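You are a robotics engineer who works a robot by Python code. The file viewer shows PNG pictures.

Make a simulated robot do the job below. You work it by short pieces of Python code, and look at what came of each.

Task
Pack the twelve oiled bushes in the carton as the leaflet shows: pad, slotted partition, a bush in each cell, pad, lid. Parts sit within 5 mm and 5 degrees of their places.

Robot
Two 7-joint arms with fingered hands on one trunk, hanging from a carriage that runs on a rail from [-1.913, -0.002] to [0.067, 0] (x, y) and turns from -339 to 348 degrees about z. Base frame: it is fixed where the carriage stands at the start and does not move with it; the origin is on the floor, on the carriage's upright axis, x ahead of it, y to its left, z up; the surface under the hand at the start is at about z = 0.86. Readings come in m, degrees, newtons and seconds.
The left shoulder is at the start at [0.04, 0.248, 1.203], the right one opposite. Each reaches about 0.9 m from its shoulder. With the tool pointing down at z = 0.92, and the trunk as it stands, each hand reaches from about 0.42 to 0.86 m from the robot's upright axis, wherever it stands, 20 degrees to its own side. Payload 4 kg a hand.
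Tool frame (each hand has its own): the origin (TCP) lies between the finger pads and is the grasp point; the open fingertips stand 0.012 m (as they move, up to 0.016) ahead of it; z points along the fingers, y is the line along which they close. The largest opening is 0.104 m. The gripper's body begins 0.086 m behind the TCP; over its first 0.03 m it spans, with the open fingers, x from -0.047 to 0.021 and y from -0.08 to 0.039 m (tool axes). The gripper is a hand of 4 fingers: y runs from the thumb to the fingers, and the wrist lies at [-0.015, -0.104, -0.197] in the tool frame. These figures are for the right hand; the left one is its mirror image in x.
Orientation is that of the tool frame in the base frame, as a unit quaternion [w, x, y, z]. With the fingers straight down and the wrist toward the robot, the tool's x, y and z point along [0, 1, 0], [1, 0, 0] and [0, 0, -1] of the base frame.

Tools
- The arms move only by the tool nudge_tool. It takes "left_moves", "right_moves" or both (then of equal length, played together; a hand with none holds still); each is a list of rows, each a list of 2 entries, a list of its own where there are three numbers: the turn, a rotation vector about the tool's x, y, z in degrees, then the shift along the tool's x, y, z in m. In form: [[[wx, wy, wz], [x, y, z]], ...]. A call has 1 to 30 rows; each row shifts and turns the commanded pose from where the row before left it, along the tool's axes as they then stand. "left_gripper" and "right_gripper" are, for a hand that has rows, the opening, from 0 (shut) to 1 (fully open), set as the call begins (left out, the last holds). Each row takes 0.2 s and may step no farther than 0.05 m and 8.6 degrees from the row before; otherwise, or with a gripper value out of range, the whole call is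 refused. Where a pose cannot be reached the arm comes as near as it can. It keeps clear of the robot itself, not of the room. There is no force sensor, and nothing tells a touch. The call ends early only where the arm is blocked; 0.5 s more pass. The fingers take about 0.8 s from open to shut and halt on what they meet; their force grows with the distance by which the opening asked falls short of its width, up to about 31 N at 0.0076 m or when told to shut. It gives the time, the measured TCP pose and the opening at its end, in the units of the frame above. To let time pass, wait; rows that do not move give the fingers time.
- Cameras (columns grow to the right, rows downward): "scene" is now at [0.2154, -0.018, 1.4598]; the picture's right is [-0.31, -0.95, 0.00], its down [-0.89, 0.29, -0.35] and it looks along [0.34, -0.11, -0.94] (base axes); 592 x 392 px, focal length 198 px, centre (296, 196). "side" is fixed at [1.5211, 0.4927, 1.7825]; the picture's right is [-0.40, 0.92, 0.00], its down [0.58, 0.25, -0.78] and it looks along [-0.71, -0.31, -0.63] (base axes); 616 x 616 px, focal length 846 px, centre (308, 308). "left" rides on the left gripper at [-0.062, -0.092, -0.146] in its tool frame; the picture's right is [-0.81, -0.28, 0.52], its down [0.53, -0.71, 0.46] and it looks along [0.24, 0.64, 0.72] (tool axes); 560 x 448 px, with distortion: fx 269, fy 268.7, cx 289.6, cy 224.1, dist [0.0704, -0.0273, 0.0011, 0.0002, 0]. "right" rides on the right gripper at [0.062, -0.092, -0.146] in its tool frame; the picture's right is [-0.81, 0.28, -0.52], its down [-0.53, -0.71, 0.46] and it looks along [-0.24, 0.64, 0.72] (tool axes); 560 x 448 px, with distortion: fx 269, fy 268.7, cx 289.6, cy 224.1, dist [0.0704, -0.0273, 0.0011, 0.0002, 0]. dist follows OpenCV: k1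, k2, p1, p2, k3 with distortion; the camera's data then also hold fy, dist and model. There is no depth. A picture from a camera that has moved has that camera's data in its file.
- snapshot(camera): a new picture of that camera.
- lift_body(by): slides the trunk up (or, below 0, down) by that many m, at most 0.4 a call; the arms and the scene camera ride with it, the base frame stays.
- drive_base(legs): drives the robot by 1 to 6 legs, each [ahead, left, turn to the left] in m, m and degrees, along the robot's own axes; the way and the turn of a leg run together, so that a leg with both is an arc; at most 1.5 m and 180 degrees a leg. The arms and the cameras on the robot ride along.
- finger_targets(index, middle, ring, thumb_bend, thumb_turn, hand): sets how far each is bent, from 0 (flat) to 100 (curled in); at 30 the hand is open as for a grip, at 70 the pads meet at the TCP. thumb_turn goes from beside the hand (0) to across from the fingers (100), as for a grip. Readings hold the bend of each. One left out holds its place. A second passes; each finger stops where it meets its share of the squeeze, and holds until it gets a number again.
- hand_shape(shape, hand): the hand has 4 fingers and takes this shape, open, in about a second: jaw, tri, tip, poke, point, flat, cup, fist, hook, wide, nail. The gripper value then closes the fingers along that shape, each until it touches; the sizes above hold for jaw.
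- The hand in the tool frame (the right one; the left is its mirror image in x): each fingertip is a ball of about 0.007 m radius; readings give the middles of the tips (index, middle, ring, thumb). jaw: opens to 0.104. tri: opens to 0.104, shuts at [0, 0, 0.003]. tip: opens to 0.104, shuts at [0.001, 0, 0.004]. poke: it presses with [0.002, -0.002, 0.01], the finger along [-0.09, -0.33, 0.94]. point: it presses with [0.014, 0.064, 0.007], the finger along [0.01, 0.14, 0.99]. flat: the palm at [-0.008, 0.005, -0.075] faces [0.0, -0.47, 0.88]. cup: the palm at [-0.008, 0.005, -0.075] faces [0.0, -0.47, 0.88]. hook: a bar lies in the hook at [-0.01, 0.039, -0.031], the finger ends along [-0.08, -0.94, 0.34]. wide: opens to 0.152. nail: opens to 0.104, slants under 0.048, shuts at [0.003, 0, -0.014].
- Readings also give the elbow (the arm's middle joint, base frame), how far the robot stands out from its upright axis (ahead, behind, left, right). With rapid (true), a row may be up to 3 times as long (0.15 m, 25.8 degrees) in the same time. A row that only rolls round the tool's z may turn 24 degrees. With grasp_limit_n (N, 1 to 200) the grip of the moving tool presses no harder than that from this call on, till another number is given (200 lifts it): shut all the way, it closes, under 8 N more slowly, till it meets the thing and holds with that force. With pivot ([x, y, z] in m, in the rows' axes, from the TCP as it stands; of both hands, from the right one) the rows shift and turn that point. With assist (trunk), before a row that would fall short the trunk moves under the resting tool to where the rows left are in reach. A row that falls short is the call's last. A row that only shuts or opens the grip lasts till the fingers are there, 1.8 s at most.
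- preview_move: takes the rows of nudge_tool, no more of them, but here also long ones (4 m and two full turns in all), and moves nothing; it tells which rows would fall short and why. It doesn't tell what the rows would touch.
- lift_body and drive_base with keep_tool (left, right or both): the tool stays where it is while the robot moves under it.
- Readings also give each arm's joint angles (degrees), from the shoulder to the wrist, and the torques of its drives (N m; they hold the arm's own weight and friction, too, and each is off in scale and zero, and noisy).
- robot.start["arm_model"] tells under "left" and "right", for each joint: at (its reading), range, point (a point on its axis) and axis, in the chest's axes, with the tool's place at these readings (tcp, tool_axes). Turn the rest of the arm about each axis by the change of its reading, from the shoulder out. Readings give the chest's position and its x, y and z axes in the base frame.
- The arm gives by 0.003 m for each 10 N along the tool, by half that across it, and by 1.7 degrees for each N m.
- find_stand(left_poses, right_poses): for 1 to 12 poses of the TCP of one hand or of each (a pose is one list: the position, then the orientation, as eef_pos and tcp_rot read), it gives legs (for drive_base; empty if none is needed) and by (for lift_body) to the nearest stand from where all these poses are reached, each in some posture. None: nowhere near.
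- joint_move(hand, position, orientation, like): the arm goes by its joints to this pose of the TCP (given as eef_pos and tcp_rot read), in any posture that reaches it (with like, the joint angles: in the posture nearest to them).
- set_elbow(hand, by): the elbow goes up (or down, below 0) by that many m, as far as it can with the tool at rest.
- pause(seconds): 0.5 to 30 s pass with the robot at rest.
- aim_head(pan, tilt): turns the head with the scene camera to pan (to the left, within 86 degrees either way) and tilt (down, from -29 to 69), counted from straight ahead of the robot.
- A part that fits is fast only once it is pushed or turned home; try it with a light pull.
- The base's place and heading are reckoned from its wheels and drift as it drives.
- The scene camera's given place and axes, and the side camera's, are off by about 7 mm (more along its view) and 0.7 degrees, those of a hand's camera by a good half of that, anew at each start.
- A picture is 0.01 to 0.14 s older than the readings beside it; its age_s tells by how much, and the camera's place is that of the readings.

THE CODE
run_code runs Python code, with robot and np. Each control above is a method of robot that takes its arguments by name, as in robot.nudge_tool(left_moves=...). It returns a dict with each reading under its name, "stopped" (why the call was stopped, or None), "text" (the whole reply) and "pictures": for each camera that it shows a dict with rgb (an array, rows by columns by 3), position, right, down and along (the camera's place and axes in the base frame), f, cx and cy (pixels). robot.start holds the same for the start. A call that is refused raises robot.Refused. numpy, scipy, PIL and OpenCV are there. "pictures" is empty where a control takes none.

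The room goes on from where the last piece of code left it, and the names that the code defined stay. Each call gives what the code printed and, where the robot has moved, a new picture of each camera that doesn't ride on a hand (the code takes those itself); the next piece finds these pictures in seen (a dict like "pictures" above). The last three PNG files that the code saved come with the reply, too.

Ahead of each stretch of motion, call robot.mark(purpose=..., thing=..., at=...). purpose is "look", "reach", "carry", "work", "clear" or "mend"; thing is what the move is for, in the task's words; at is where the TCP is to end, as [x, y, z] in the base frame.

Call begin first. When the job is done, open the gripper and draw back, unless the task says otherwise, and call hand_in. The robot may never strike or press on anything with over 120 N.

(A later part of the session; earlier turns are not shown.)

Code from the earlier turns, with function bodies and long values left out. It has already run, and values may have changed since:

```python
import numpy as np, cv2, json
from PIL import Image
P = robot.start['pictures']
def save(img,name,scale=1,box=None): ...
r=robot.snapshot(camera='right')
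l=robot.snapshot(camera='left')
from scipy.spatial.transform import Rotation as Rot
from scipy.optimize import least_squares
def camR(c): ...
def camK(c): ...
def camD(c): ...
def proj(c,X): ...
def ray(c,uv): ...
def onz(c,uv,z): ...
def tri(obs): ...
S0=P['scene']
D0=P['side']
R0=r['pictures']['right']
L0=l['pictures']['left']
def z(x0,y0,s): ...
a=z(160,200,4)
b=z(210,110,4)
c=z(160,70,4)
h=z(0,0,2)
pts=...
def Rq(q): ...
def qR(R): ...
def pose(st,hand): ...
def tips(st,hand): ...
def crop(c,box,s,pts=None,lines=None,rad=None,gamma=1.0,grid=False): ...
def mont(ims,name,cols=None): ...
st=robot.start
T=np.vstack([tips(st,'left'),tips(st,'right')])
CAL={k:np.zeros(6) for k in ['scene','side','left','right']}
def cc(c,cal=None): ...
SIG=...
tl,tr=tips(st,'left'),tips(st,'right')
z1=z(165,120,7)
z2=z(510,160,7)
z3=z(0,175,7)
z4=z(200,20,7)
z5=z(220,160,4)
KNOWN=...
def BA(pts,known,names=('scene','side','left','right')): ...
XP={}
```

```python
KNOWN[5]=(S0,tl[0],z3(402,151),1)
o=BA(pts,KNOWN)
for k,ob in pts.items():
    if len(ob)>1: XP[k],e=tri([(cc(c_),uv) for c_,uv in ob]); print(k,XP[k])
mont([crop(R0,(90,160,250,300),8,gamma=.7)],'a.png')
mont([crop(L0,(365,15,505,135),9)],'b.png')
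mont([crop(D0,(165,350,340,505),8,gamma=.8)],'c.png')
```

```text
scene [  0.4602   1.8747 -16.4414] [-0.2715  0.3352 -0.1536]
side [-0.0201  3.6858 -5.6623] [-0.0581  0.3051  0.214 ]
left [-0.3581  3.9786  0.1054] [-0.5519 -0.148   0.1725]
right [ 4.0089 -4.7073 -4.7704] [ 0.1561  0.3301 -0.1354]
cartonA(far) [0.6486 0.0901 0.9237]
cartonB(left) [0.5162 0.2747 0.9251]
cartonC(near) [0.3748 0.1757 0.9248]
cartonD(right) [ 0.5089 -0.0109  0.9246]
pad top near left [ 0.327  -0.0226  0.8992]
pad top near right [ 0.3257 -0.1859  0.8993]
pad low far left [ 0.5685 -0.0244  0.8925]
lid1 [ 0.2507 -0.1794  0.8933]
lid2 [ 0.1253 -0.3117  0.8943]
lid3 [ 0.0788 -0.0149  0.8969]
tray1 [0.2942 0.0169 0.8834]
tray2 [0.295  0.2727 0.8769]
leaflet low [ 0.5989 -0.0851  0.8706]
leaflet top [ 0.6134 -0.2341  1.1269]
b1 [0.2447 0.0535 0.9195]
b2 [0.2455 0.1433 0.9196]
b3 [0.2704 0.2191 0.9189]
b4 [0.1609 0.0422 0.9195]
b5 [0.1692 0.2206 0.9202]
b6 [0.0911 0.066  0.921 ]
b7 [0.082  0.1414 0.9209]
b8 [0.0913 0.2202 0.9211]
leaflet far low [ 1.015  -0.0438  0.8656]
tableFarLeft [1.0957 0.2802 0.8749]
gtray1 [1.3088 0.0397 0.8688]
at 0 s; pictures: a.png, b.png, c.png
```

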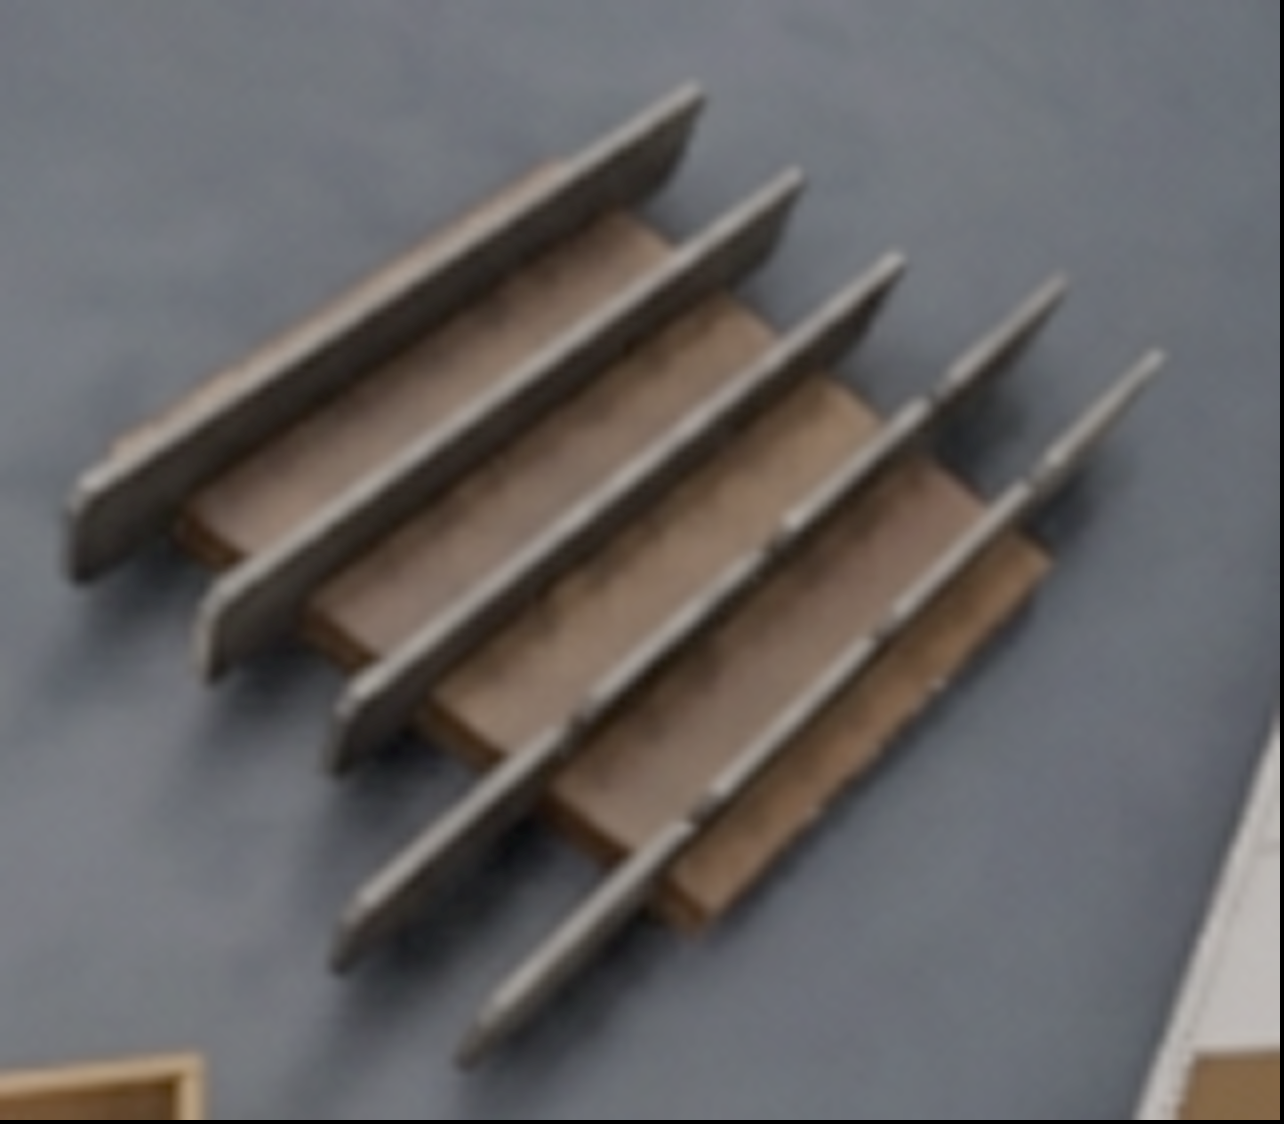

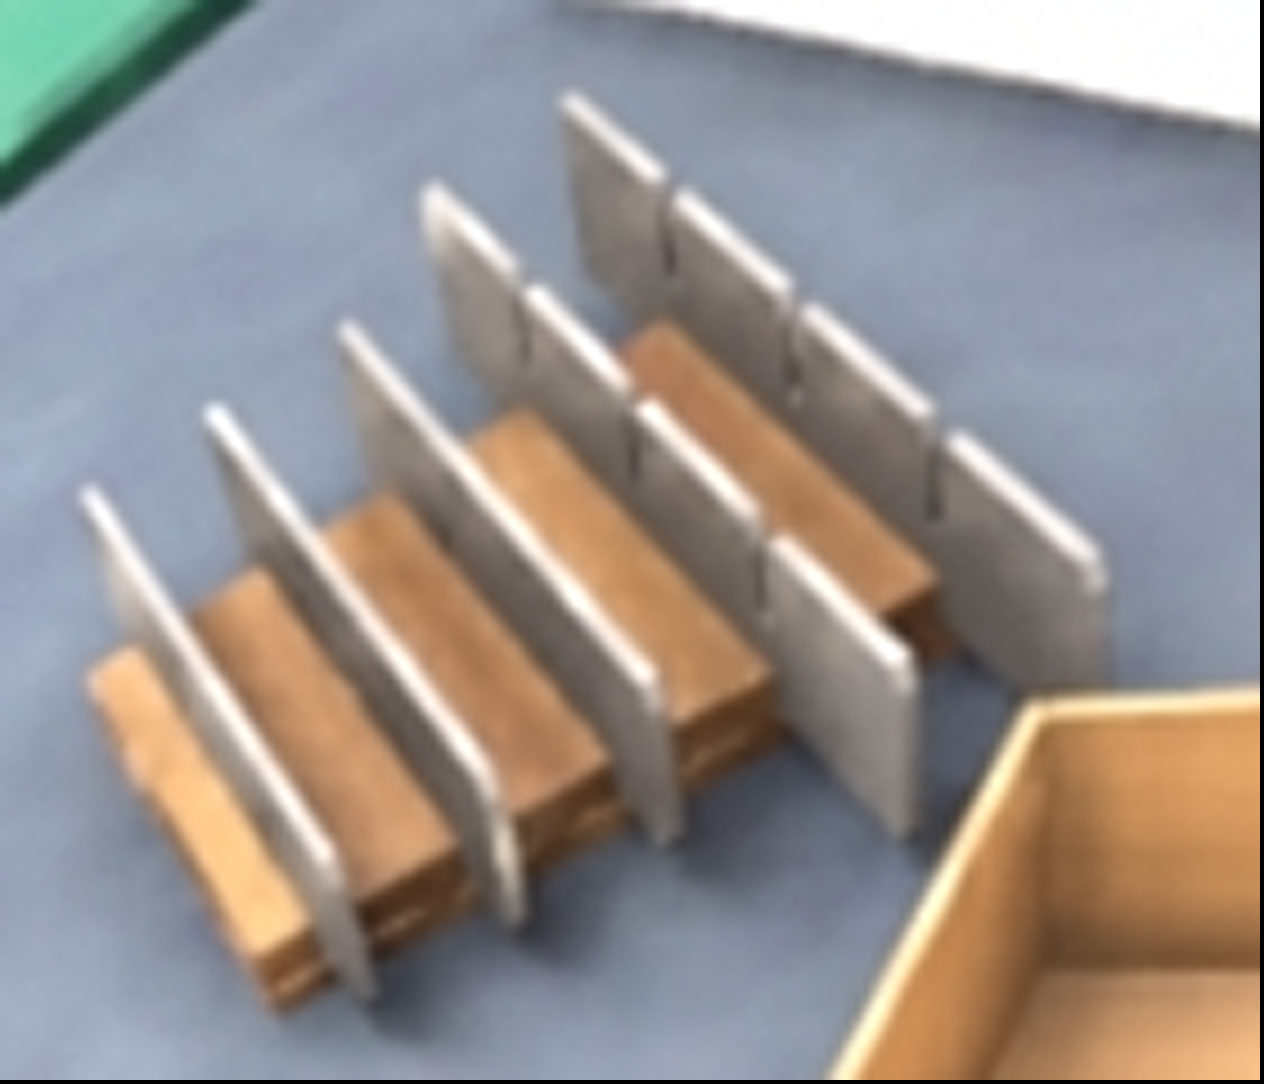

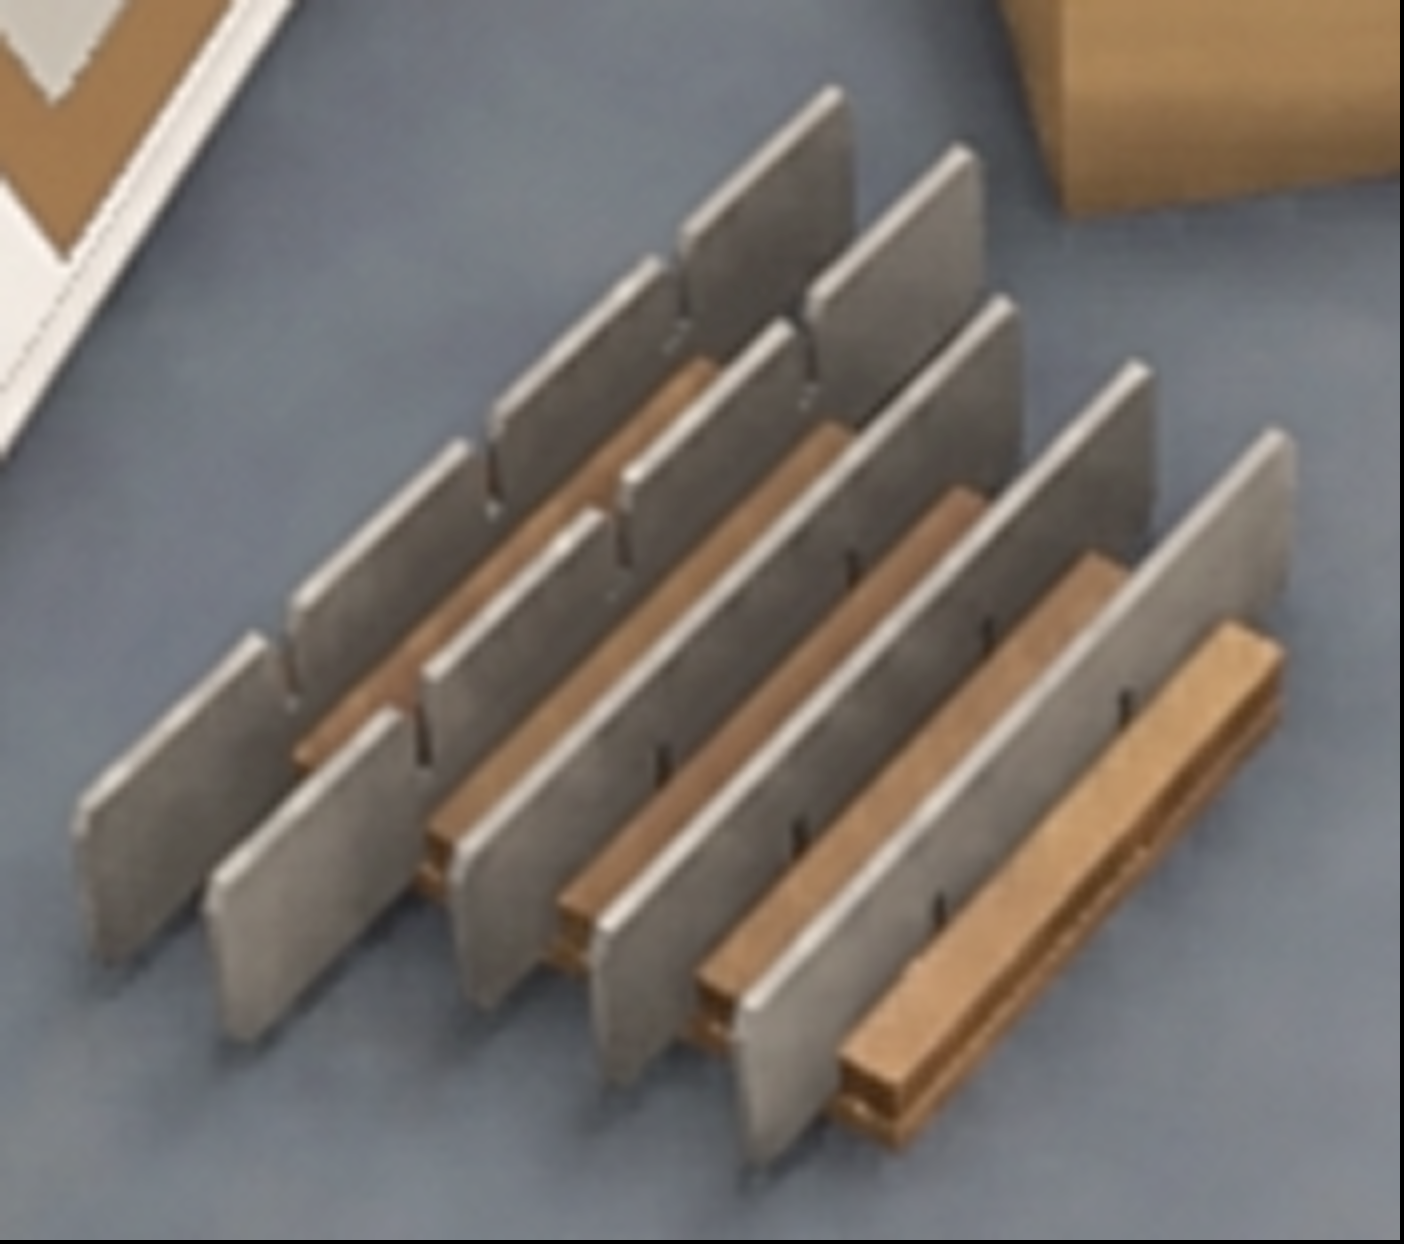

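```python
zr=z(90,160,8);zl=z(365,15,9);zd=z(165,350,8)
sp={
'L1far':[(R0,zr(1156,353)),(L0,zl(570,97)),(D0,zd(82,803))],
'L1near':[(R0,zr(490,1020)),(L0,zl(1094,553)),(D0,zd(833,92))],
'L2far':[(R0,zr(1056,283)),(L0,zl(432,188)),(D0,zd(220,881))],
'L2near':[(R0,zr(352,915)),(L0,zl(900,655)),(D0,zd(961,151))],
'S1far':[(R0,zr(895,259)),(L0,zl(345,327)),(D0,zd(463,850))],
'S1near':[(R0,zr(350,697)),(L0,zl(648,677)),(D0,zd(1000,302))],
'S2far':[(R0,zr(792,175)),(L0,zl(214,410)),(D0,zd(605,924))],
'S2near':[(R0,zr(217,589)),(L0,zl(484,770)),(D0,zd(1137,367))],
'S3far':[(R0,zr(692,90)),(L0,zl(89,490)),(D0,zd(751,1003))],
'S3near':[(R0,zr(84,487)),(L0,zl(325,858)),(D0,zd(1277,433))],
'L1s1':[(R0,zr(1040,474)),(L0,zl(672,188)),(D0,zd(277,620))],
'L1s2':[(R0,zr(882,628)),(L0,zl(798,298)),(D0,zd(479,426))],
'L1s3':[(R0,zr(703,803)),(L0,zl(942,424)),(D0,zd(671,248))],
'L2s1':[(R0,zr(932,393)),(L0,zl(525,280)),(D0,zd(412,692))],
'L2s2':[(R0,zr(773,537)),(L0,zl(637,395)),(D0,zd(613,494))],
'L2s3':[(R0,zr(573,718)),(L0,zl(767,528)),(D0,zd(800,311))],
'rackTopFarL':[(L0,zl(88,680)),(D0,zd(893,1085))],
'rackTopNearL':[(L0,zl(262,965)),(D0,zd(1283,652))],
'rackBotNearL':[(L0,zl(278,1013)),(D0,zd(1280,718))],
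}
pts.update(sp)
o=BA(pts,KNOWN)
for k,ob in pts.items():
    if len(ob)>1:
        XP[k],e=tri([(cc(c_),uv) for c_,uv in ob])
        if k in sp or 'carton' in k: print(k,XP[k],np.abs(e).max())
for n in ['L1','L2','S1','S2','S3']:
    d=XP[n+'far']-XP[n+'near']; print(n,(XP[n+'far']+XP[n+'near'])/2,np.linalg.norm(d),np.degrees(np.arctan2(d[1],d[0])))
def vert(c_,uv,X):
    d=ray(c_,uv)[0]; t=((X-c_['position'])[:2]@d[:2])/(d[:2]@d[:2]); return c_['position']+t*d
print('strip bottoms',vert(cc(D0),zd(108,965),XP['L1far']),vert(cc(D0),zd(243,1042),XP['L2far']),vert(cc(D0),zd(760,1165),XP['S3far']),vert(cc(L0),zl(903,838),XP['L2near']))
print('carton bottom',vert(cc(D0),zd(1068,218),XP['cartonA(far)']),vert(cc(D0),a(1111,626),XP['cartonB(left)']),vert(cc(L0),h(838,483),XP['cartonB(left)']))
print('carton floor',vert(cc(D0),a(985,367),XP['cartonC(near)']),vert(cc(L0),zl(1040,968),XP['cartonA(far)']))
print('lid bottom',vert(cc(D0),b(195,412),XP['lid1']),vert(cc(D0),b(620,316),XP['lid3']))
mont([crop(D0,(175,210,325,330),7,gamma=.8),crop(R0,(110,385,270,448),7,gamma=.8)],'a.png',1)
mont([np.rot90(crop(S0,(335,260,395,330),12),-1),np.rot90(crop(D0,(255,150,335,188),12),2)],'b.png',1)
```

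```text
scene [ -0.0158   1.7909 -16.4981] [-0.2798  0.2775 -0.1515]
side [ 0.9199  3.5813 -5.6856] [-0.0513  0.3438  0.2232]
left [-0.4506  3.5441 -1.4783] [-0.4677 -0.1419  0.1963]
right [ 3.8824 -4.6018 -3.6939] [ 0.1774  0.2684 -0.159 ]
cartonA(far) [0.6488 0.0897 0.9238] 0.5
cartonB(left) [0.5161 0.2744 0.9249] 0.3
cartonC(near) [0.3749 0.1756 0.9248] 0.0
cartonD(right) [ 0.509  -0.011   0.9246] 0.6
L1far [0.8933 0.0176 0.9126] 0.2
L1near [0.6806 0.056  0.9124] 0.9
L2far [0.8976 0.0472 0.9116] 0.5
L2near [0.6861 0.0857 0.913 ] 0.7
S1far [0.8758 0.0813 0.9118] 0.1
S1near [0.7203 0.1098 0.9129] 0.5
S2far [0.8807 0.1108 0.9123] 0.2
S2near [0.726  0.1394 0.9131] 0.4
S3far [0.8861 0.14   0.9122] 0.3
S3near [0.7314 0.1687 0.913 ] 0.4
L1s1 [0.8432 0.0264 0.9123] 0.3
L1s2 [0.7873 0.0368 0.9126] 0.2
L1s3 [0.7326 0.0471 0.9128] 0.5
L2s1 [0.8479 0.0563 0.9122] 0.2
L2s2 [0.7928 0.0664 0.9128] 0.3
L2s3 [0.7369 0.0764 0.9121] 0.2
rackTopFarL [0.8696 0.158  0.8813] 0.2
rackTopNearL [0.7514 0.1791 0.8802] 0.1
rackBotNearL [0.7527 0.1789 0.8644] 0.2
L1 [0.7869 0.0368 0.9125] 0.21613544557135397 -10.234210375443874
L2 [0.7919 0.0665 0.9123] 0.21496798586161148 -10.303187563213902
S1 [0.7981 0.0955 0.9124] 0.15807312264512408 -10.388375720611963
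S2 [0.8033 0.1251 0.9127] 0.15731073751056196 -10.473867536314653
S3 [0.8087 0.1544 0.9126] 0.15727184789983323 -10.518932188815425
strip bottoms [0.8932 0.0178 0.8709] [0.8977 0.0471 0.8696] [0.8859 0.1404 0.8702] [0.687  0.0871 0.8728]
carton bottom [0.6488 0.0898 0.8643] [0.5157 0.2762 0.8661] [0.5165 0.276  0.8678]
carton floor [0.3751 0.175  0.8669] [0.6486 0.0895 0.8657]
lid bottom [ 0.2501 -0.1783  0.8674] [ 0.0792 -0.0159  0.8687]
at 0 s; pictures: a.png, b.png
```

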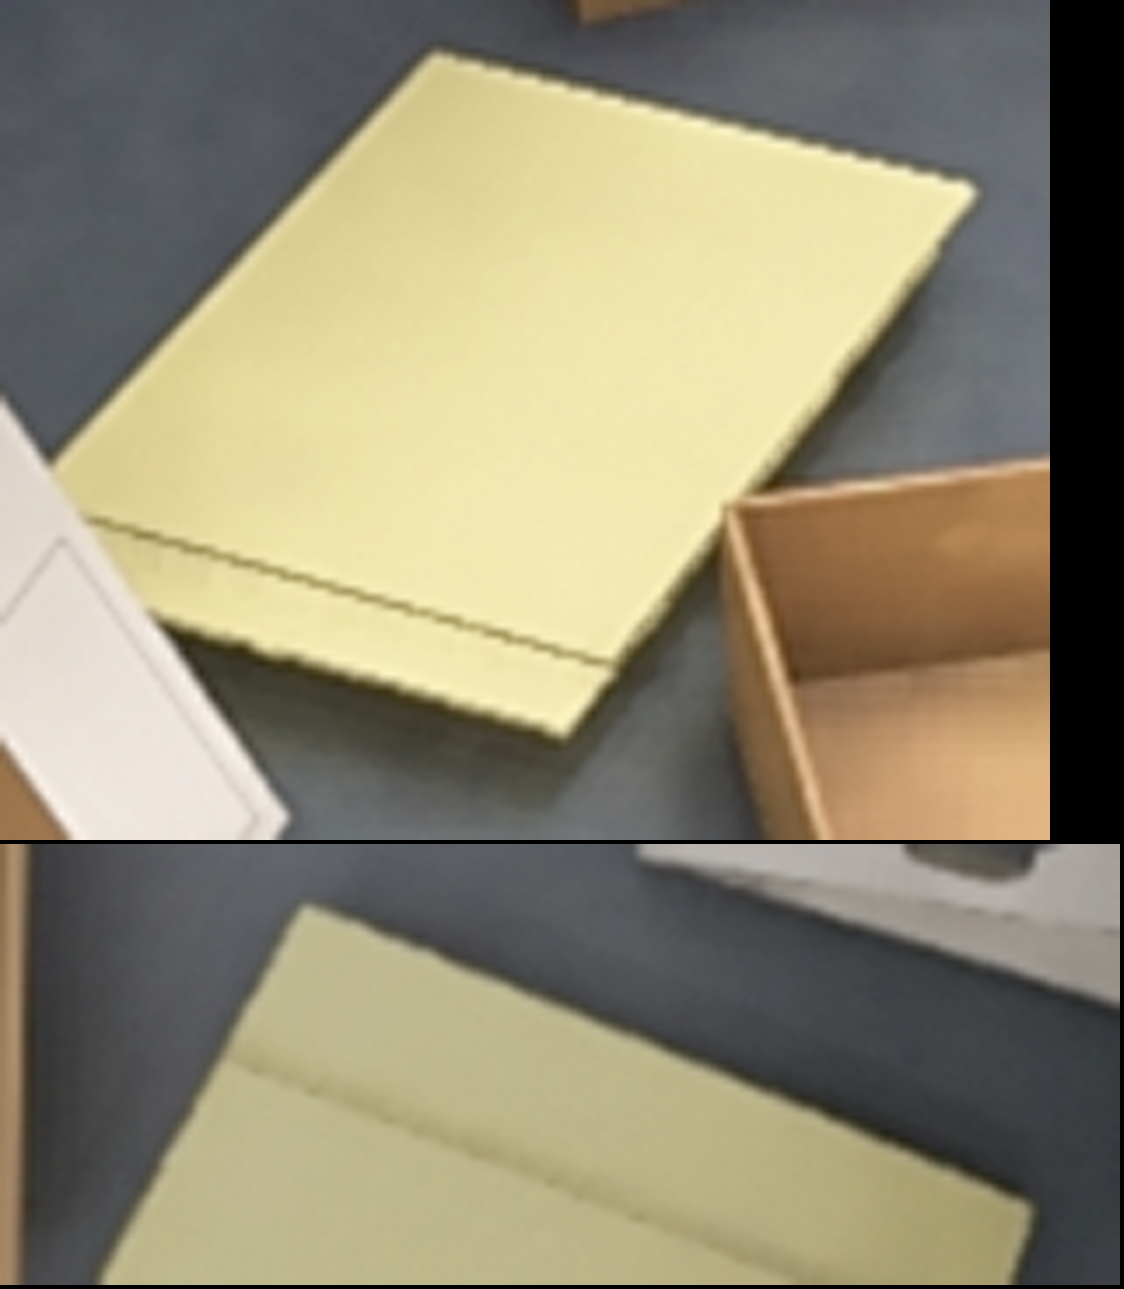

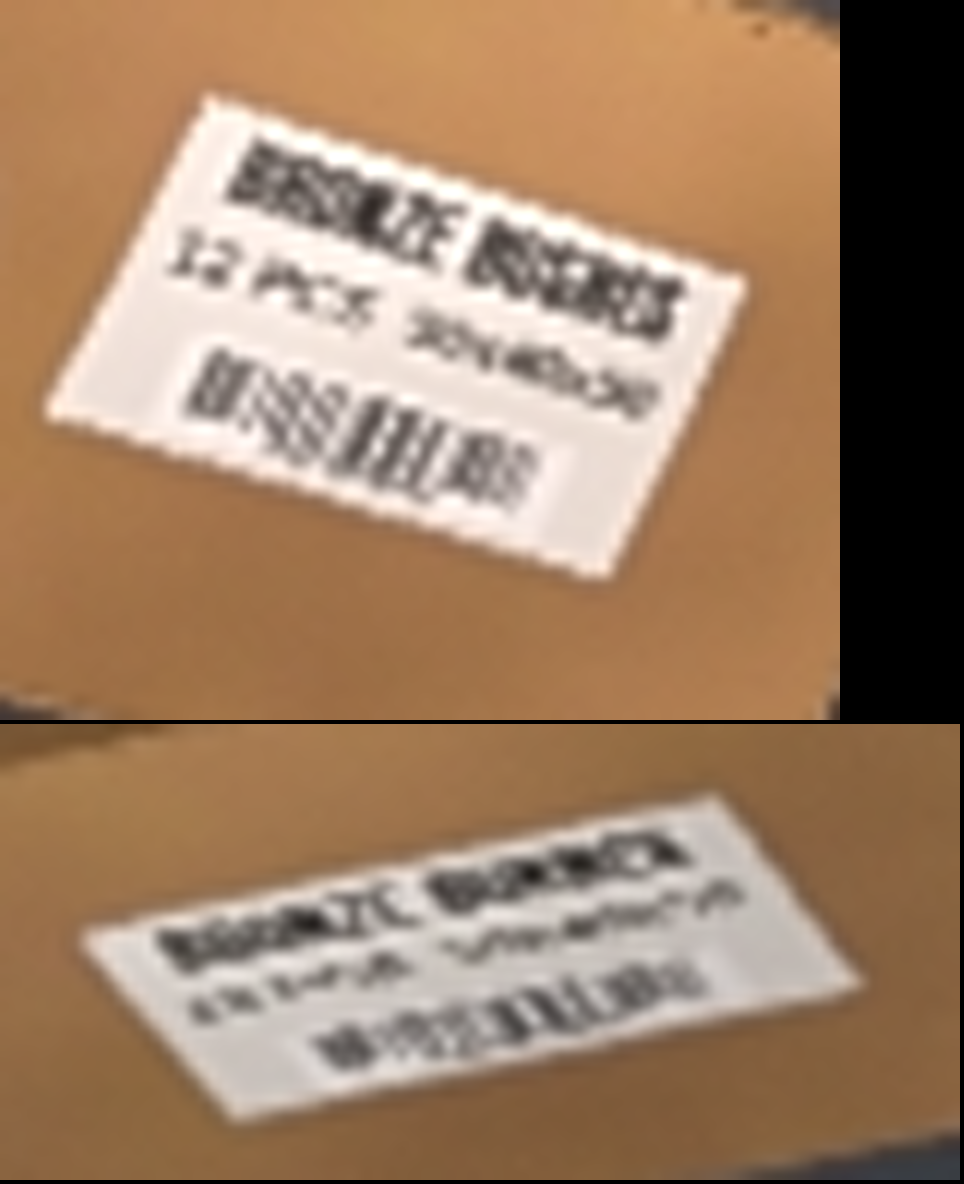

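```python
mont([crop(D0,(256,0,616,200),4,gamma=.6)],'a.png',1)
mont([crop(S0,(0,0,592,392),2,gamma=.7)],'b.png',1)
Dc=cc(D0)
for uv in [(283,92),(450,122),(616,148)]:
    print([onz(Dc,uv,zz)[0] for zz in (0.8,0.865,0.95)])
print('table back edge',onz(Dc,b(230,3),0.865),onz(Dc,b(1305,213),0.865))
print('bush back',onz(Dc,b(807,110),0.915),onz(Dc,b(1008,163),0.915),onz(Dc,b(960,230),0.921),onz(Dc,b(1135,248),0.921))
for uv in [(315,85),(360,108),(420,114),(455,105)]:
    d=ray(Dc,uv)[0]; print(uv,[Dc['position']+d*(x-Dc['position'][0])/d[0] for x in (0.12,0.05,0.0)])
```

```text
[array([-0.4131, -0.4372,  0.8   ]), array([-0.2849, -0.3755,  0.865 ]), array([-0.1172, -0.2948,  0.95  ])]
[array([-0.4234,  0.0274,  0.8   ]), array([-0.2945,  0.0584,  0.865 ]), array([-0.1259,  0.0989,  0.95  ])]
[array([-0.4521,  0.4337,  0.8   ]), array([-0.3213,  0.4379,  0.865 ]), array([-0.1502,  0.4433,  0.95  ])]
table back edge [[-0.1749 -0.3664  0.865 ]] [[-0.1805  0.2869  0.865 ]]
bush back [[-0.0915  0.0258  0.915 ]] [[-0.0776  0.1425  0.915 ]] [[0.0124 0.1421 0.921 ]] [[-0.0057  0.2285  0.921 ]]
(315, 85) [array([ 0.12  , -0.1122,  1.0971]), array([ 0.05  , -0.1425,  1.063 ]), array([ 0.    , -0.1641,  1.0386])]
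(360, 108) [array([ 0.12  , -0.0186,  1.0676]), array([ 0.05  , -0.0442,  1.032 ]), array([ 0.    , -0.0625,  1.0066])]
(420, 114) [array([0.12  , 0.1001, 1.0785]), array([0.05  , 0.0804, 1.0434]), array([0.    , 0.0663, 1.0184])]
(455, 105) [array([0.12  , 0.1636, 1.1086]), array([0.05  , 0.1471, 1.0751]), array([0.    , 0.1353, 1.0511])]
at 0 s; pictures: a.png, b.png
```

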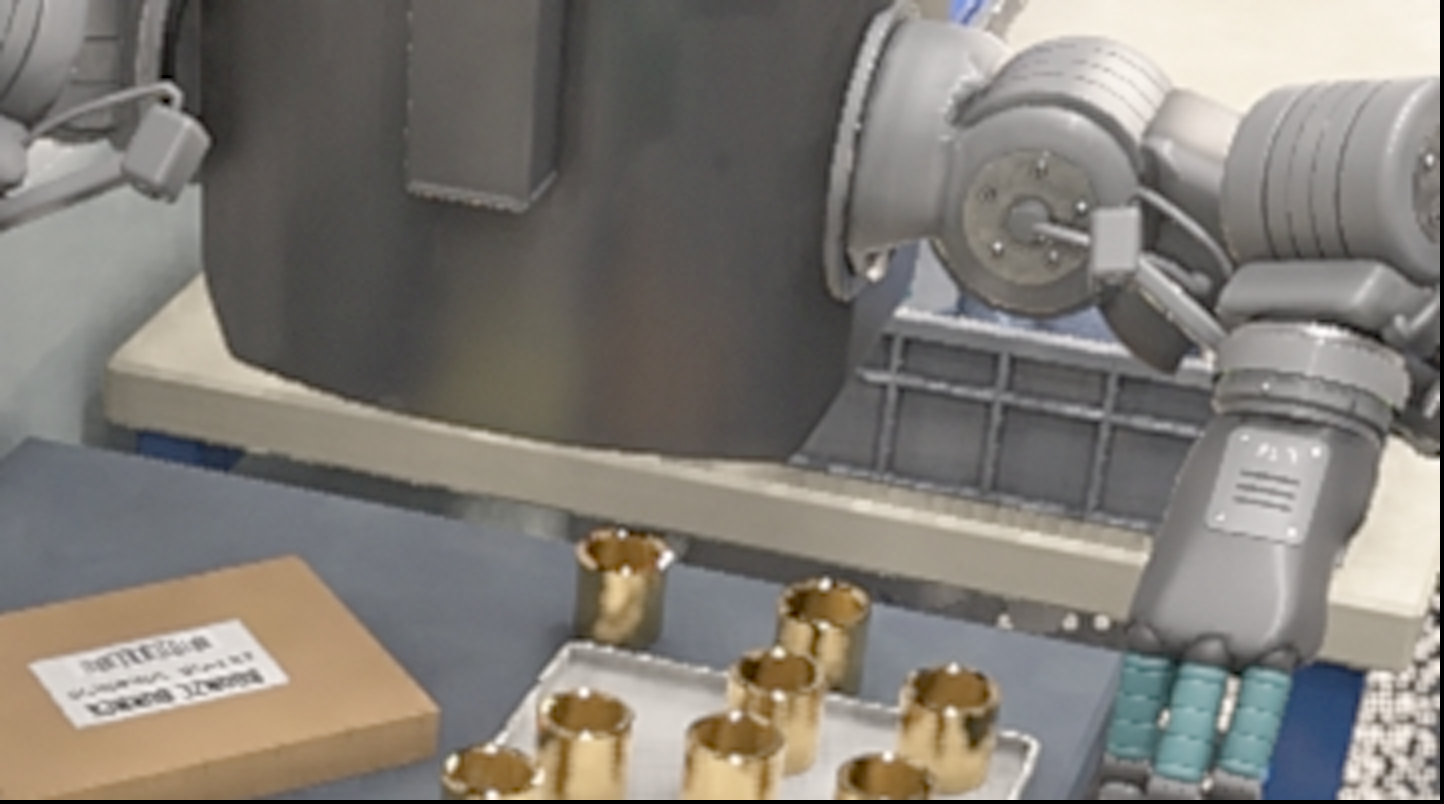

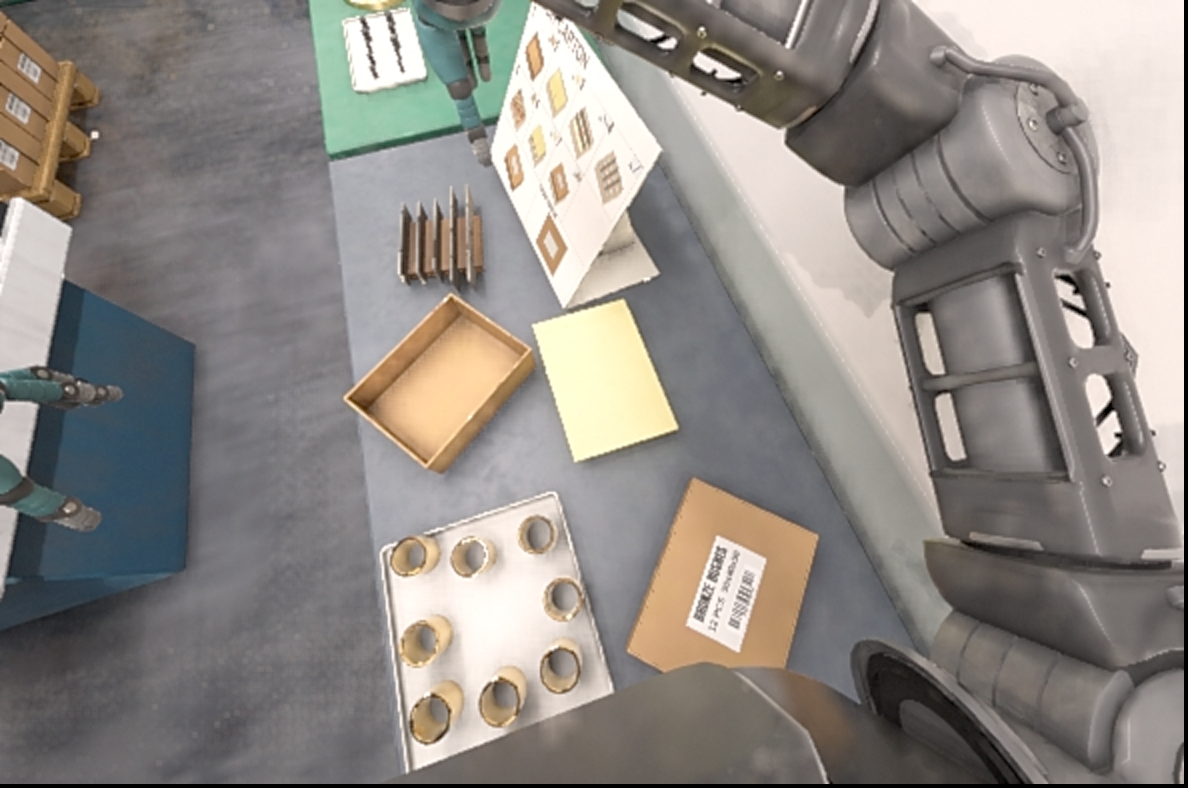

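```python
AM=robot.start['arm_model']
def fk(hand,q):
    m=AM[hand]; R=np.eye(3); t=np.zeros(3); P_=[];A_=[]
    for i in range(7):
        p=np.array(m['point'][i]); ax=np.array(m['axis'][i]); ax=ax/np.linalg.norm(ax)
        P_.append(R@p+t); A_.append(R@ax)
        Ri=Rot.from_rotvec(ax*np.radians(q[i]-m['at'][i])).as_matrix()
        t=t+R@(p-Ri@p); R=R@Ri
    return R@np.array(m['tcp'])+t, R@np.array(m['tool_axes']).T, np.array(P_),np.array(A_)
def Rz(d): return Rot.from_euler('z',d,degrees=True).as_matrix()
def chest(bx,head,hh): return np.array([bx,0,1.2034+hh]),Rz(head)
def ik(hand,p,R,ch,q0,wreg=0.02,it=60,qpref=None):
    cp,cR=ch; pl=cR.T@(p-cp); Rl=cR.T@R; q=np.array(q0,float); lim=np.array(AM[hand]['range'])
    for k in range(it):
        t,Rt,P_,A_=fk(hand,q)
        e=np.r_[pl-t,0.3*Rot.from_matrix(Rl@Rt.T).as_rotvec()]
        J=np.vstack([np.cross(A_,t-P_).T,0.3*A_.T])
        if np.linalg.norm(e)<1e-4 and (qpref is None or k>15): break
        mid=lim.mean(1); hw=(lim[:,1]-lim[:,0])/2
        w=1/(1+8*(np.abs(q-mid)/hw)**10); Jw=J*w
        Jp=w[:,None]*(Jw.T@np.linalg.inv(Jw@Jw.T+1e-4*np.eye(6)))
        dq=Jp@e
        if qpref is not None and k<it-10:
            g=-0.3*((q-mid)/hw)**5+0.05*np.radians(np.array(qpref)-q)
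            dq+=(np.eye(7)-Jp@J)@g
        dq=np.degrees(dq); s=max(1,np.abs(dq).max()/15); q=np.clip(q+dq/s,lim[:,0]+1,lim[:,1]-1)
    t,Rt,P_,A_=fk(hand,q)
    err=np.linalg.norm(np.r_[pl-t,0.3*Rot.from_matrix(Rl@Rt.T).as_rotvec()])
    return q,err,cp+P_@cR.T
# wall: dado line (along x) from three cameras
Sc,Rc=cc(S0),cc(R0)
def plane_n(c_,u1,u2):
    d=ray(c_,[u1,u2]); n=np.cross(d[0],d[1]); return n/np.linalg.norm(n)
for nm,c_,u1,u2 in [('scene',Sc,(337,92),(462,255)),('right',Rc,(411,20),(413,150)),('side',Dc,(150,133),(10,258))]:
    d=ray(c_,[u1,u2]); 
    for di in d: print(nm,[np.round(c_['position']+di*(y-c_['position'][1])/di[1],3) for y in (-0.42,-0.5,-0.6)])
print('table right edge',onz(Sc,(400,212),0.865),onz(Sc,(340,100),0.865))
pv=robot.preview_move(left_moves=[[[0,0,0],[0,0,0.05]]]); print(pv)
import inspect
print([m for m in dir(robot) if not m.startswith('_')])
```

```text
scene [array([ 0.87 , -0.42 ,  0.811]), array([ 1.001, -0.5  ,  0.68 ]), array([ 1.165, -0.6  ,  0.515])]
scene [array([ 0.119, -0.42 ,  0.957]), array([ 0.102, -0.5  ,  0.854]), array([ 0.08 , -0.6  ,  0.726])]
right [array([ 3.397, -0.42 ,  0.967]), array([ 3.897, -0.5  ,  0.899]), array([ 4.522, -0.6  ,  0.815])]
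right [array([ 1.489, -0.42 ,  0.981]), array([ 1.654, -0.5  ,  0.917]), array([ 1.861, -0.6  ,  0.836])]
side [array([ 0.243, -0.42 ,  0.99 ]), array([ 0.131, -0.5  ,  0.92 ]), array([-0.009, -0.6  ,  0.834])]
side [array([ 0.68 , -0.42 ,  0.967]), array([ 0.606, -0.5  ,  0.896]), array([ 0.514, -0.6  ,  0.806])]
table right edge [[ 0.2774 -0.3827  0.865 ]] [[ 0.772  -0.3821  0.865 ]]
{'stopped': None, 'text': 'every row is in reach\nleft fingertips at the last pose, as now bent (base frame): [[0.475, 0.378, 1.075], [0.476, 0.395, 1.074], [0.477, 0.412, 1.078], [0.358, 0.384, 1.076]]', 'every row is in reach': '', 'left fingertips at the last pose, as now bent (base frame)': [[0.475, 0.378, 1.075], [0.476, 0.395, 1.074], [0.477, 0.412, 1.078], [0.358, 0.384, 1.076]], 'pictures': {}}
['Refused', 'start']
at 0 s; pictures: scene, side
```

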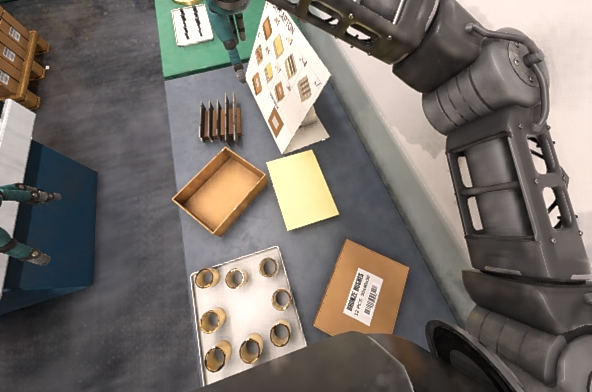

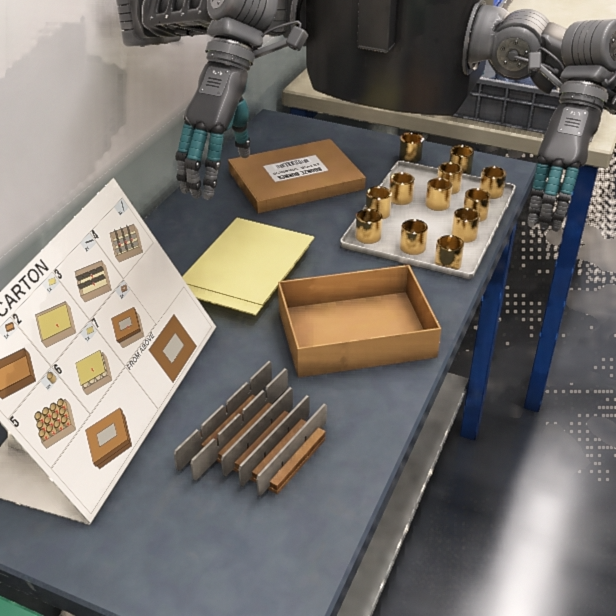

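```python
def Rdown(yaw): # fingers straight down, tool y along yaw
    return Rz(yaw)@np.array([[0,1,0],[1,0,0],[0,0,-1.]]).T
def Rpad(head,p): # fingers below, thumb above, pointing along head, pitched down by p
    p=np.radians(p); zz=np.array([np.cos(p),0,-np.sin(p)]); yy=np.array([-np.sin(p),0,-np.cos(p)])
    return Rz(head)@np.c_[np.cross(yy,zz),yy,zz]
rng=np.random.default_rng(0)
def sols(hand,p,R,ch,n=40):
    lim=np.array(AM[hand]['range']); out=[]
    for i in range(n):
        q0=lim[:,0]+(0.15+0.7*rng.random(7))*(lim[:,1]-lim[:,0])
        q,e,J=ik(hand,np.array(p),R,ch,q0,it=40)
        if e<1e-3:
            mg=np.minimum(q-lim[:,0],lim[:,1]-q).min()
            out.append((q,J[3],mg))
    return out
import time
t0=time.time()
poses={'padpick':([0.337,-0.104,0.897],Rpad(0,22)),'padplace':([0.452,0.21,0.945],Rpad(-54.4,38)),
'L1pick':([0.787,0.037,0.905],Rdown(79.7)),'S3pick':([0.809,0.154,0.905],Rdown(79.7)),'Lplace':([0.51,0.13,0.905],Rdown(35.6)),'Splace':([0.51,0.13,0.905],Rdown(125.6))}
for hand,stand,keys in [('left',(0,0,0.15),['padpick','padplace']),('right',(-0.15,50,0.15),['padpick','padplace']),('right',(0.067,45,0.15),['L1pick','S3pick','Lplace','Splace'])]:
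    for k in keys:
        s=sols(hand,*poses[k],chest(*stand),25)
        print(hand,stand,k)
        s.sort(key=lambda t:-t[2])
        for q,el,mg in s[:7]: print('   ',np.round(q),np.round(el,2),round(mg))
print(time.time()-t0)
```

```text
left (0, 0, 0.15) padpick
    [   8.   -0.  -73.   98.  -22.  -91. -109.] [0.09 0.22 1.03] 23
    [ 39.   2. -99.  98.   7. -95. -80.] [0.24 0.23 1.1 ] 20
    [ 36.   2. -97.  98.   5. -95. -83.] [0.23 0.23 1.09] 20
    [ 31.   3. -92.  98.   0. -95. -88.] [0.21 0.23 1.07] 20
    [  62.   -6. -118.   98.   30.  -87.  -59.] [0.32 0.19 1.19] 17
    [-17. -13. -53.  98. 135.  76.  49.] [-0.04  0.15  1.05] 10
    [  81.  -19. -133.   98. -132.   74.  138.] [0.33 0.12 1.29] 4
left (0, 0, 0.15) padplace
    [  67.   66.  -99.  118. -114.   54.    3.] [0.19 0.53 1.29] 26
    [   8.   47.  -28.  118. -130.   82.  -16.] [0.1  0.48 1.13] 26
    [  58.   66.  -89.  118. -115.   57.    1.] [0.18 0.53 1.27] 26
    [   4.   41.  -21.  118. -134.   87.  -20.] [0.09 0.45 1.1 ] 26
    [  -1.  -12.   11.  118.    2. -108.  115.] [0.06 0.19 1.03] 7
    [   1.  -21.   16.  118.   -6. -108.  106.] [0.08 0.14 1.05] 2
    [   1.  -21.   16.  118.   -6. -108.  105.] [0.08 0.14 1.05] 2
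right (-0.15, 50, 0.15) padpick
    [ -53.   13.   10.  135.  -11.  -65. -121.] [-0.03 -0.36  1.14] 9
    [-56.  48.  -0. 135.  -7. -71. -85.] [ 0.15 -0.41  1.21] 9
    [-56.  59.  -4. 135.  -5. -72. -74.] [ 0.2  -0.4   1.23] 9
    [-35.  81. -32. 135.  -1. -73. -52.] [ 0.3  -0.35  1.29] 9
    [  45.   85. -114.  135.    1.  -73.  -43.] [ 0.33 -0.31  1.3 ] 9
    [-55.  61.  -5. 135.  -5. -72. -72.] [ 0.21 -0.4   1.24] 9
    [ -50.   -1.   14.  135.  -11.  -63. -134.] [-0.08 -0.31  1.12] 9
right (-0.15, 50, 0.15) padplace
    [  82.   35. -111.   72.   82.  -76.  -34.] [ 0.37 -0.02  1.3 ] 36
    [  68.   37.  -88.   72. -113.   86.  143.] [ 0.36 -0.04  1.25] 29
    [  76.   37. -101.   72. -105.   81.  145.] [ 0.37 -0.03  1.28] 27
    [ 66.  37. -84.  72.  64. -88. -38.] [ 0.36 -0.04  1.24] 27
    [  60.   36.  -74.   72. -122.   92.  140.] [ 0.35 -0.05  1.22] 23
    [  90.   32. -125.   72.   92.  -69.  -34.] [ 0.37 -0.    1.34] 22
    [ 57.  35. -69.  72.  54. -94. -41.] [ 0.35 -0.05  1.21] 21
right (0.067, 45, 0.15) L1pick
    [ 24.  65. -40.  74.  99. -44. -49.] [ 0.53 -0.29  1.22] 65
    [ 14.  56. -18.  74.  85. -53. -49.] [ 0.51 -0.28  1.18] 62
    [ 12.  49.  -7.  74.  77. -60. -50.] [ 0.49 -0.27  1.15] 55
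    [ 12.  35.   9.  74.  61. -71. -55.] [ 0.47 -0.22  1.1 ] 44
    [ 25.  65. -41.  74. -80.  43. 130.] [ 0.53 -0.29  1.22] 42
    [ 64.  71. -97.  74. 128. -30. -59.] [ 0.57 -0.27  1.29] 36
    [ 17.  21.  26.  74.  43. -82. -64.] [ 0.44 -0.16  1.08] 33
right (0.067, 45, 0.15) S3pick
    [ 40.  46. -42.  58.  85. -50. -46.] [ 0.55 -0.18  1.18] 56
    [ 48.  50. -60.  58.  97. -44. -46.] [ 0.56 -0.18  1.21] 56
    [ 37.  43. -33.  58.  78. -54. -46.] [ 0.54 -0.17  1.17] 56
    [ 31.  25.   2.  58.  50. -69. -55.] [ 0.5  -0.12  1.12] 46
    [ 31.  23.   6.  58.  46. -70. -56.] [ 0.49 -0.11  1.12] 45
    [ 48.  50. -59.  58. -84.  44. 134.] [ 0.56 -0.18  1.21] 38
    [ 45.  49. -54.  58. -87.  46. 135.] [ 0.56 -0.18  1.2 ] 37
right (0.067, 45, 0.15) Lplace
    [-19.  14. -11. 126.  -7. -71.  28.] [ 0.27 -0.25  1.04] 18
    [-10.  38. -26. 126.  -1. -73.  53.] [ 0.39 -0.29  1.09] 18
    [ 13.  57. -54. 126.   6. -72.  76.] [ 0.5  -0.28  1.16] 18
    [  69.   60. -115.  126.   12.  -68.  104.] [ 0.58 -0.21  1.27] 18
    [  59.   61. -104.  126.   11.  -69.   99.] [ 0.57 -0.23  1.25] 18
    [ -8.  41. -29. 126.   0. -73.  56.] [ 0.41 -0.29  1.1 ] 18
    [ 39.  62. -82. 126.   9. -70.  90.] [ 0.55 -0.26  1.22] 18
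right (0.067, 45, 0.15) Splace
    [ 10.  54. -34. 108.  80. -60. -56.] [ 0.49 -0.28  1.16] 36
    [   8.   52.  -30.  108. -102.   63.  123.] [ 0.48 -0.28  1.15] 36
    [ 44.  66. -77. 108. -85.  42. 125.] [ 0.55 -0.27  1.25] 36
    [ 56.  67. -91. 108.  99. -37. -56.] [ 0.56 -0.26  1.27] 36
    [ 63.  67. -99. 108. 102. -35. -57.] [ 0.57 -0.25  1.28] 36
    [ 61.  67. -96. 108. 101. -36. -57.] [ 0.57 -0.25  1.27] 36
    [  -2.   28.   -7.  108. -118.   85.  115.] [ 0.39 -0.24  1.06] 30
2.675508975982666
at 0 s; pictures: none, as the robot has not moved
```

```python
def ik_el(hand,p,R,ch,q0,eldir,it=80,free=False):
    # IK with the elbow pulled along eldir (world); free: ignore wrist limits
    cp,cR=ch; pl=cR.T@(np.array(p)-cp); Rl=cR.T@R; q=np.array(q0,float); lim=np.array(AM[hand]['range']).copy()
    if free: lim[4]=lim[6]=[-999,999]
    ed=cR.T@np.array(eldir,float); ed/=np.linalg.norm(ed)
    for k in range(it):
        t,Rt,P_,A_=fk(hand,q)
        e=np.r_[pl-t,0.3*Rot.from_matrix(Rl@Rt.T).as_rotvec()]
        J=np.vstack([np.cross(A_,t-P_).T,0.3*A_.T]); Jp=J.T@np.linalg.inv(J@J.T+1e-4*np.eye(6))
        dq=Jp@e
        if k<it-8:
            g=np.zeros(7); g[:3]=np.cross(A_[:3],P_[3]-P_[:3])@ed
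            dq+=(np.eye(7)-Jp@J)@g*2
        dq=np.degrees(dq); s=max(1,np.abs(dq).max()/15); q=np.clip(q+dq/s,lim[:,0]+1,lim[:,1]-1)
    t,Rt,P_,A_=fk(hand,q)
    return q,np.linalg.norm(np.r_[pl-t,0.3*Rot.from_matrix(Rl@Rt.T).as_rotvec()]),cp+P_@cR.T
wrap=lambda x:(x+180)%360-180
def show(hand,name,p,R,stand):
    s=1 if hand=='left' else -1
    out=[]
    for ed in [(0,.5*s,-1),(0,s,-.3),(0,s,.6)]:
        q,e,J=ik_el(hand,p,R,chest(*stand),[30,50,-50,90,60,-70,0],Rz(stand[1])@np.array(ed),free=True)
        if q[5]>0: q[4]+=180;q[5]*=-1;q[6]+=180
        q[4]=wrap(q[4]);q[6]=wrap(q[6])
        out.append('%s %s%s'%(np.round(q).astype(int),np.round(J[3],2),' ERR%.3f'%e if e>.002 else ''))
    print(name,stand); print('    '+'\n    '.join(out))
for stand in [(0,0,.15),(0,0,.25),(-.15,0,.15)]:
    for k in ['padpick','padplace']: show('left',k,*poses[k],stand)
for stand in [(0.067,-25,.08)]:
    show('left','L1',[.787,.037,.905],Rdown(-100.3),stand)
    show('left','Lplace',[.51,.13,.905],Rdown(-144.4),stand)
    show('left','Splace',[.51,.13,.905],Rdown(-54.4),stand)
print(onz(Sc,(97,172),0),onz(Sc,(93,285),0),onz(Sc,(35,110),0.9))
```

```text
padpick (0, 0, 0.15)
    [   9    0  -73   98  -21  -91 -108] [0.1  0.22 1.03]
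    [ 21   2 -84  98 -10 -94 -97] [0.16 0.23 1.05]
    [  63   -7 -119   98   31  -87  -58] [0.32 0.18 1.2 ]
padplace (0, 0, 0.15)
    [ -1  27 -10 118  36 -96 149] [0.06 0.39 1.06]
    [ 31  62 -57 118  59 -67 175] [0.14 0.52 1.21]
    [ 103   55 -142  118   72  -36 -167] [0.24 0.5  1.38]
padpick (0, 0, 0.25)
    [   8   -1  -75   81  -23  -77 -101] [0.09 0.21 1.13]
    [ 17   1 -85  81 -14 -79 -93] [0.14 0.22 1.14]
    [  42   -3 -112   81   11  -80  -69] [0.25 0.2  1.2 ]
padplace (0, 0, 0.25)
    [ -3  27 -16 105  33 -80 146] [0.05 0.39 1.16]
    [ 30  56 -66 105  54 -56 173] [0.15 0.5  1.28]
    [  81   51 -130  105   62  -32 -166] [0.25 0.49 1.4 ]
padpick (-0.15, 0, 0.15)
    [  20   -6  -60   81  -13  -81 -118] [0.01 0.19 1.06]
    [  37    0  -80   81    6  -82 -101] [0.09 0.22 1.1 ]
    [  74   -7 -121   81   43  -67  -69] [0.19 0.18 1.25]
padplace (-0.15, 0, 0.15)
    [ 26  21 -18  86  36 -92 143] [0.05 0.36 1.09]
    [ 52  45 -67  86  70 -68 161] [0.09 0.46 1.21]
    [  94   41 -129   86  102  -39  163] [0.15 0.44 1.35]
L1 (0.067, -25, 0.08)
    [ 47  25 -13  48  63 -89 -82] [0.48 0.23 1.1 ]
    [ 63  41 -68  48 110 -70 -81] [0.51 0.28 1.17]
    [  88   39 -127   48  159  -57  -95] [0.53 0.26 1.26]
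Lplace (0.067, -25, 0.08)
    [   0   36    1  111   77 -114  -93] [0.32 0.37 1.02]
    [ 18  70 -37 111 103 -81 -94] [0.39 0.45 1.17]
    [ 112   69 -146  111  130  -57 -107] [0.45 0.42 1.31]
Splace (0.067, -25, 0.08)
    [  99   98 -136  136   43  -31   28] [0.33 0.51 1.26]
    [ 43  95 -83 136  38 -27  37] [0.35 0.5  1.29]
    [-28 111 -18 136   6 -20  82] [0.41 0.45 1.37]
[[ 1.4754  1.3395 -0.    ]] [[0.5618 1.3351 0.    ]] [[1.0537 0.7444 0.9   ]]
at 0 s; pictures: none, as the robot has not moved
```

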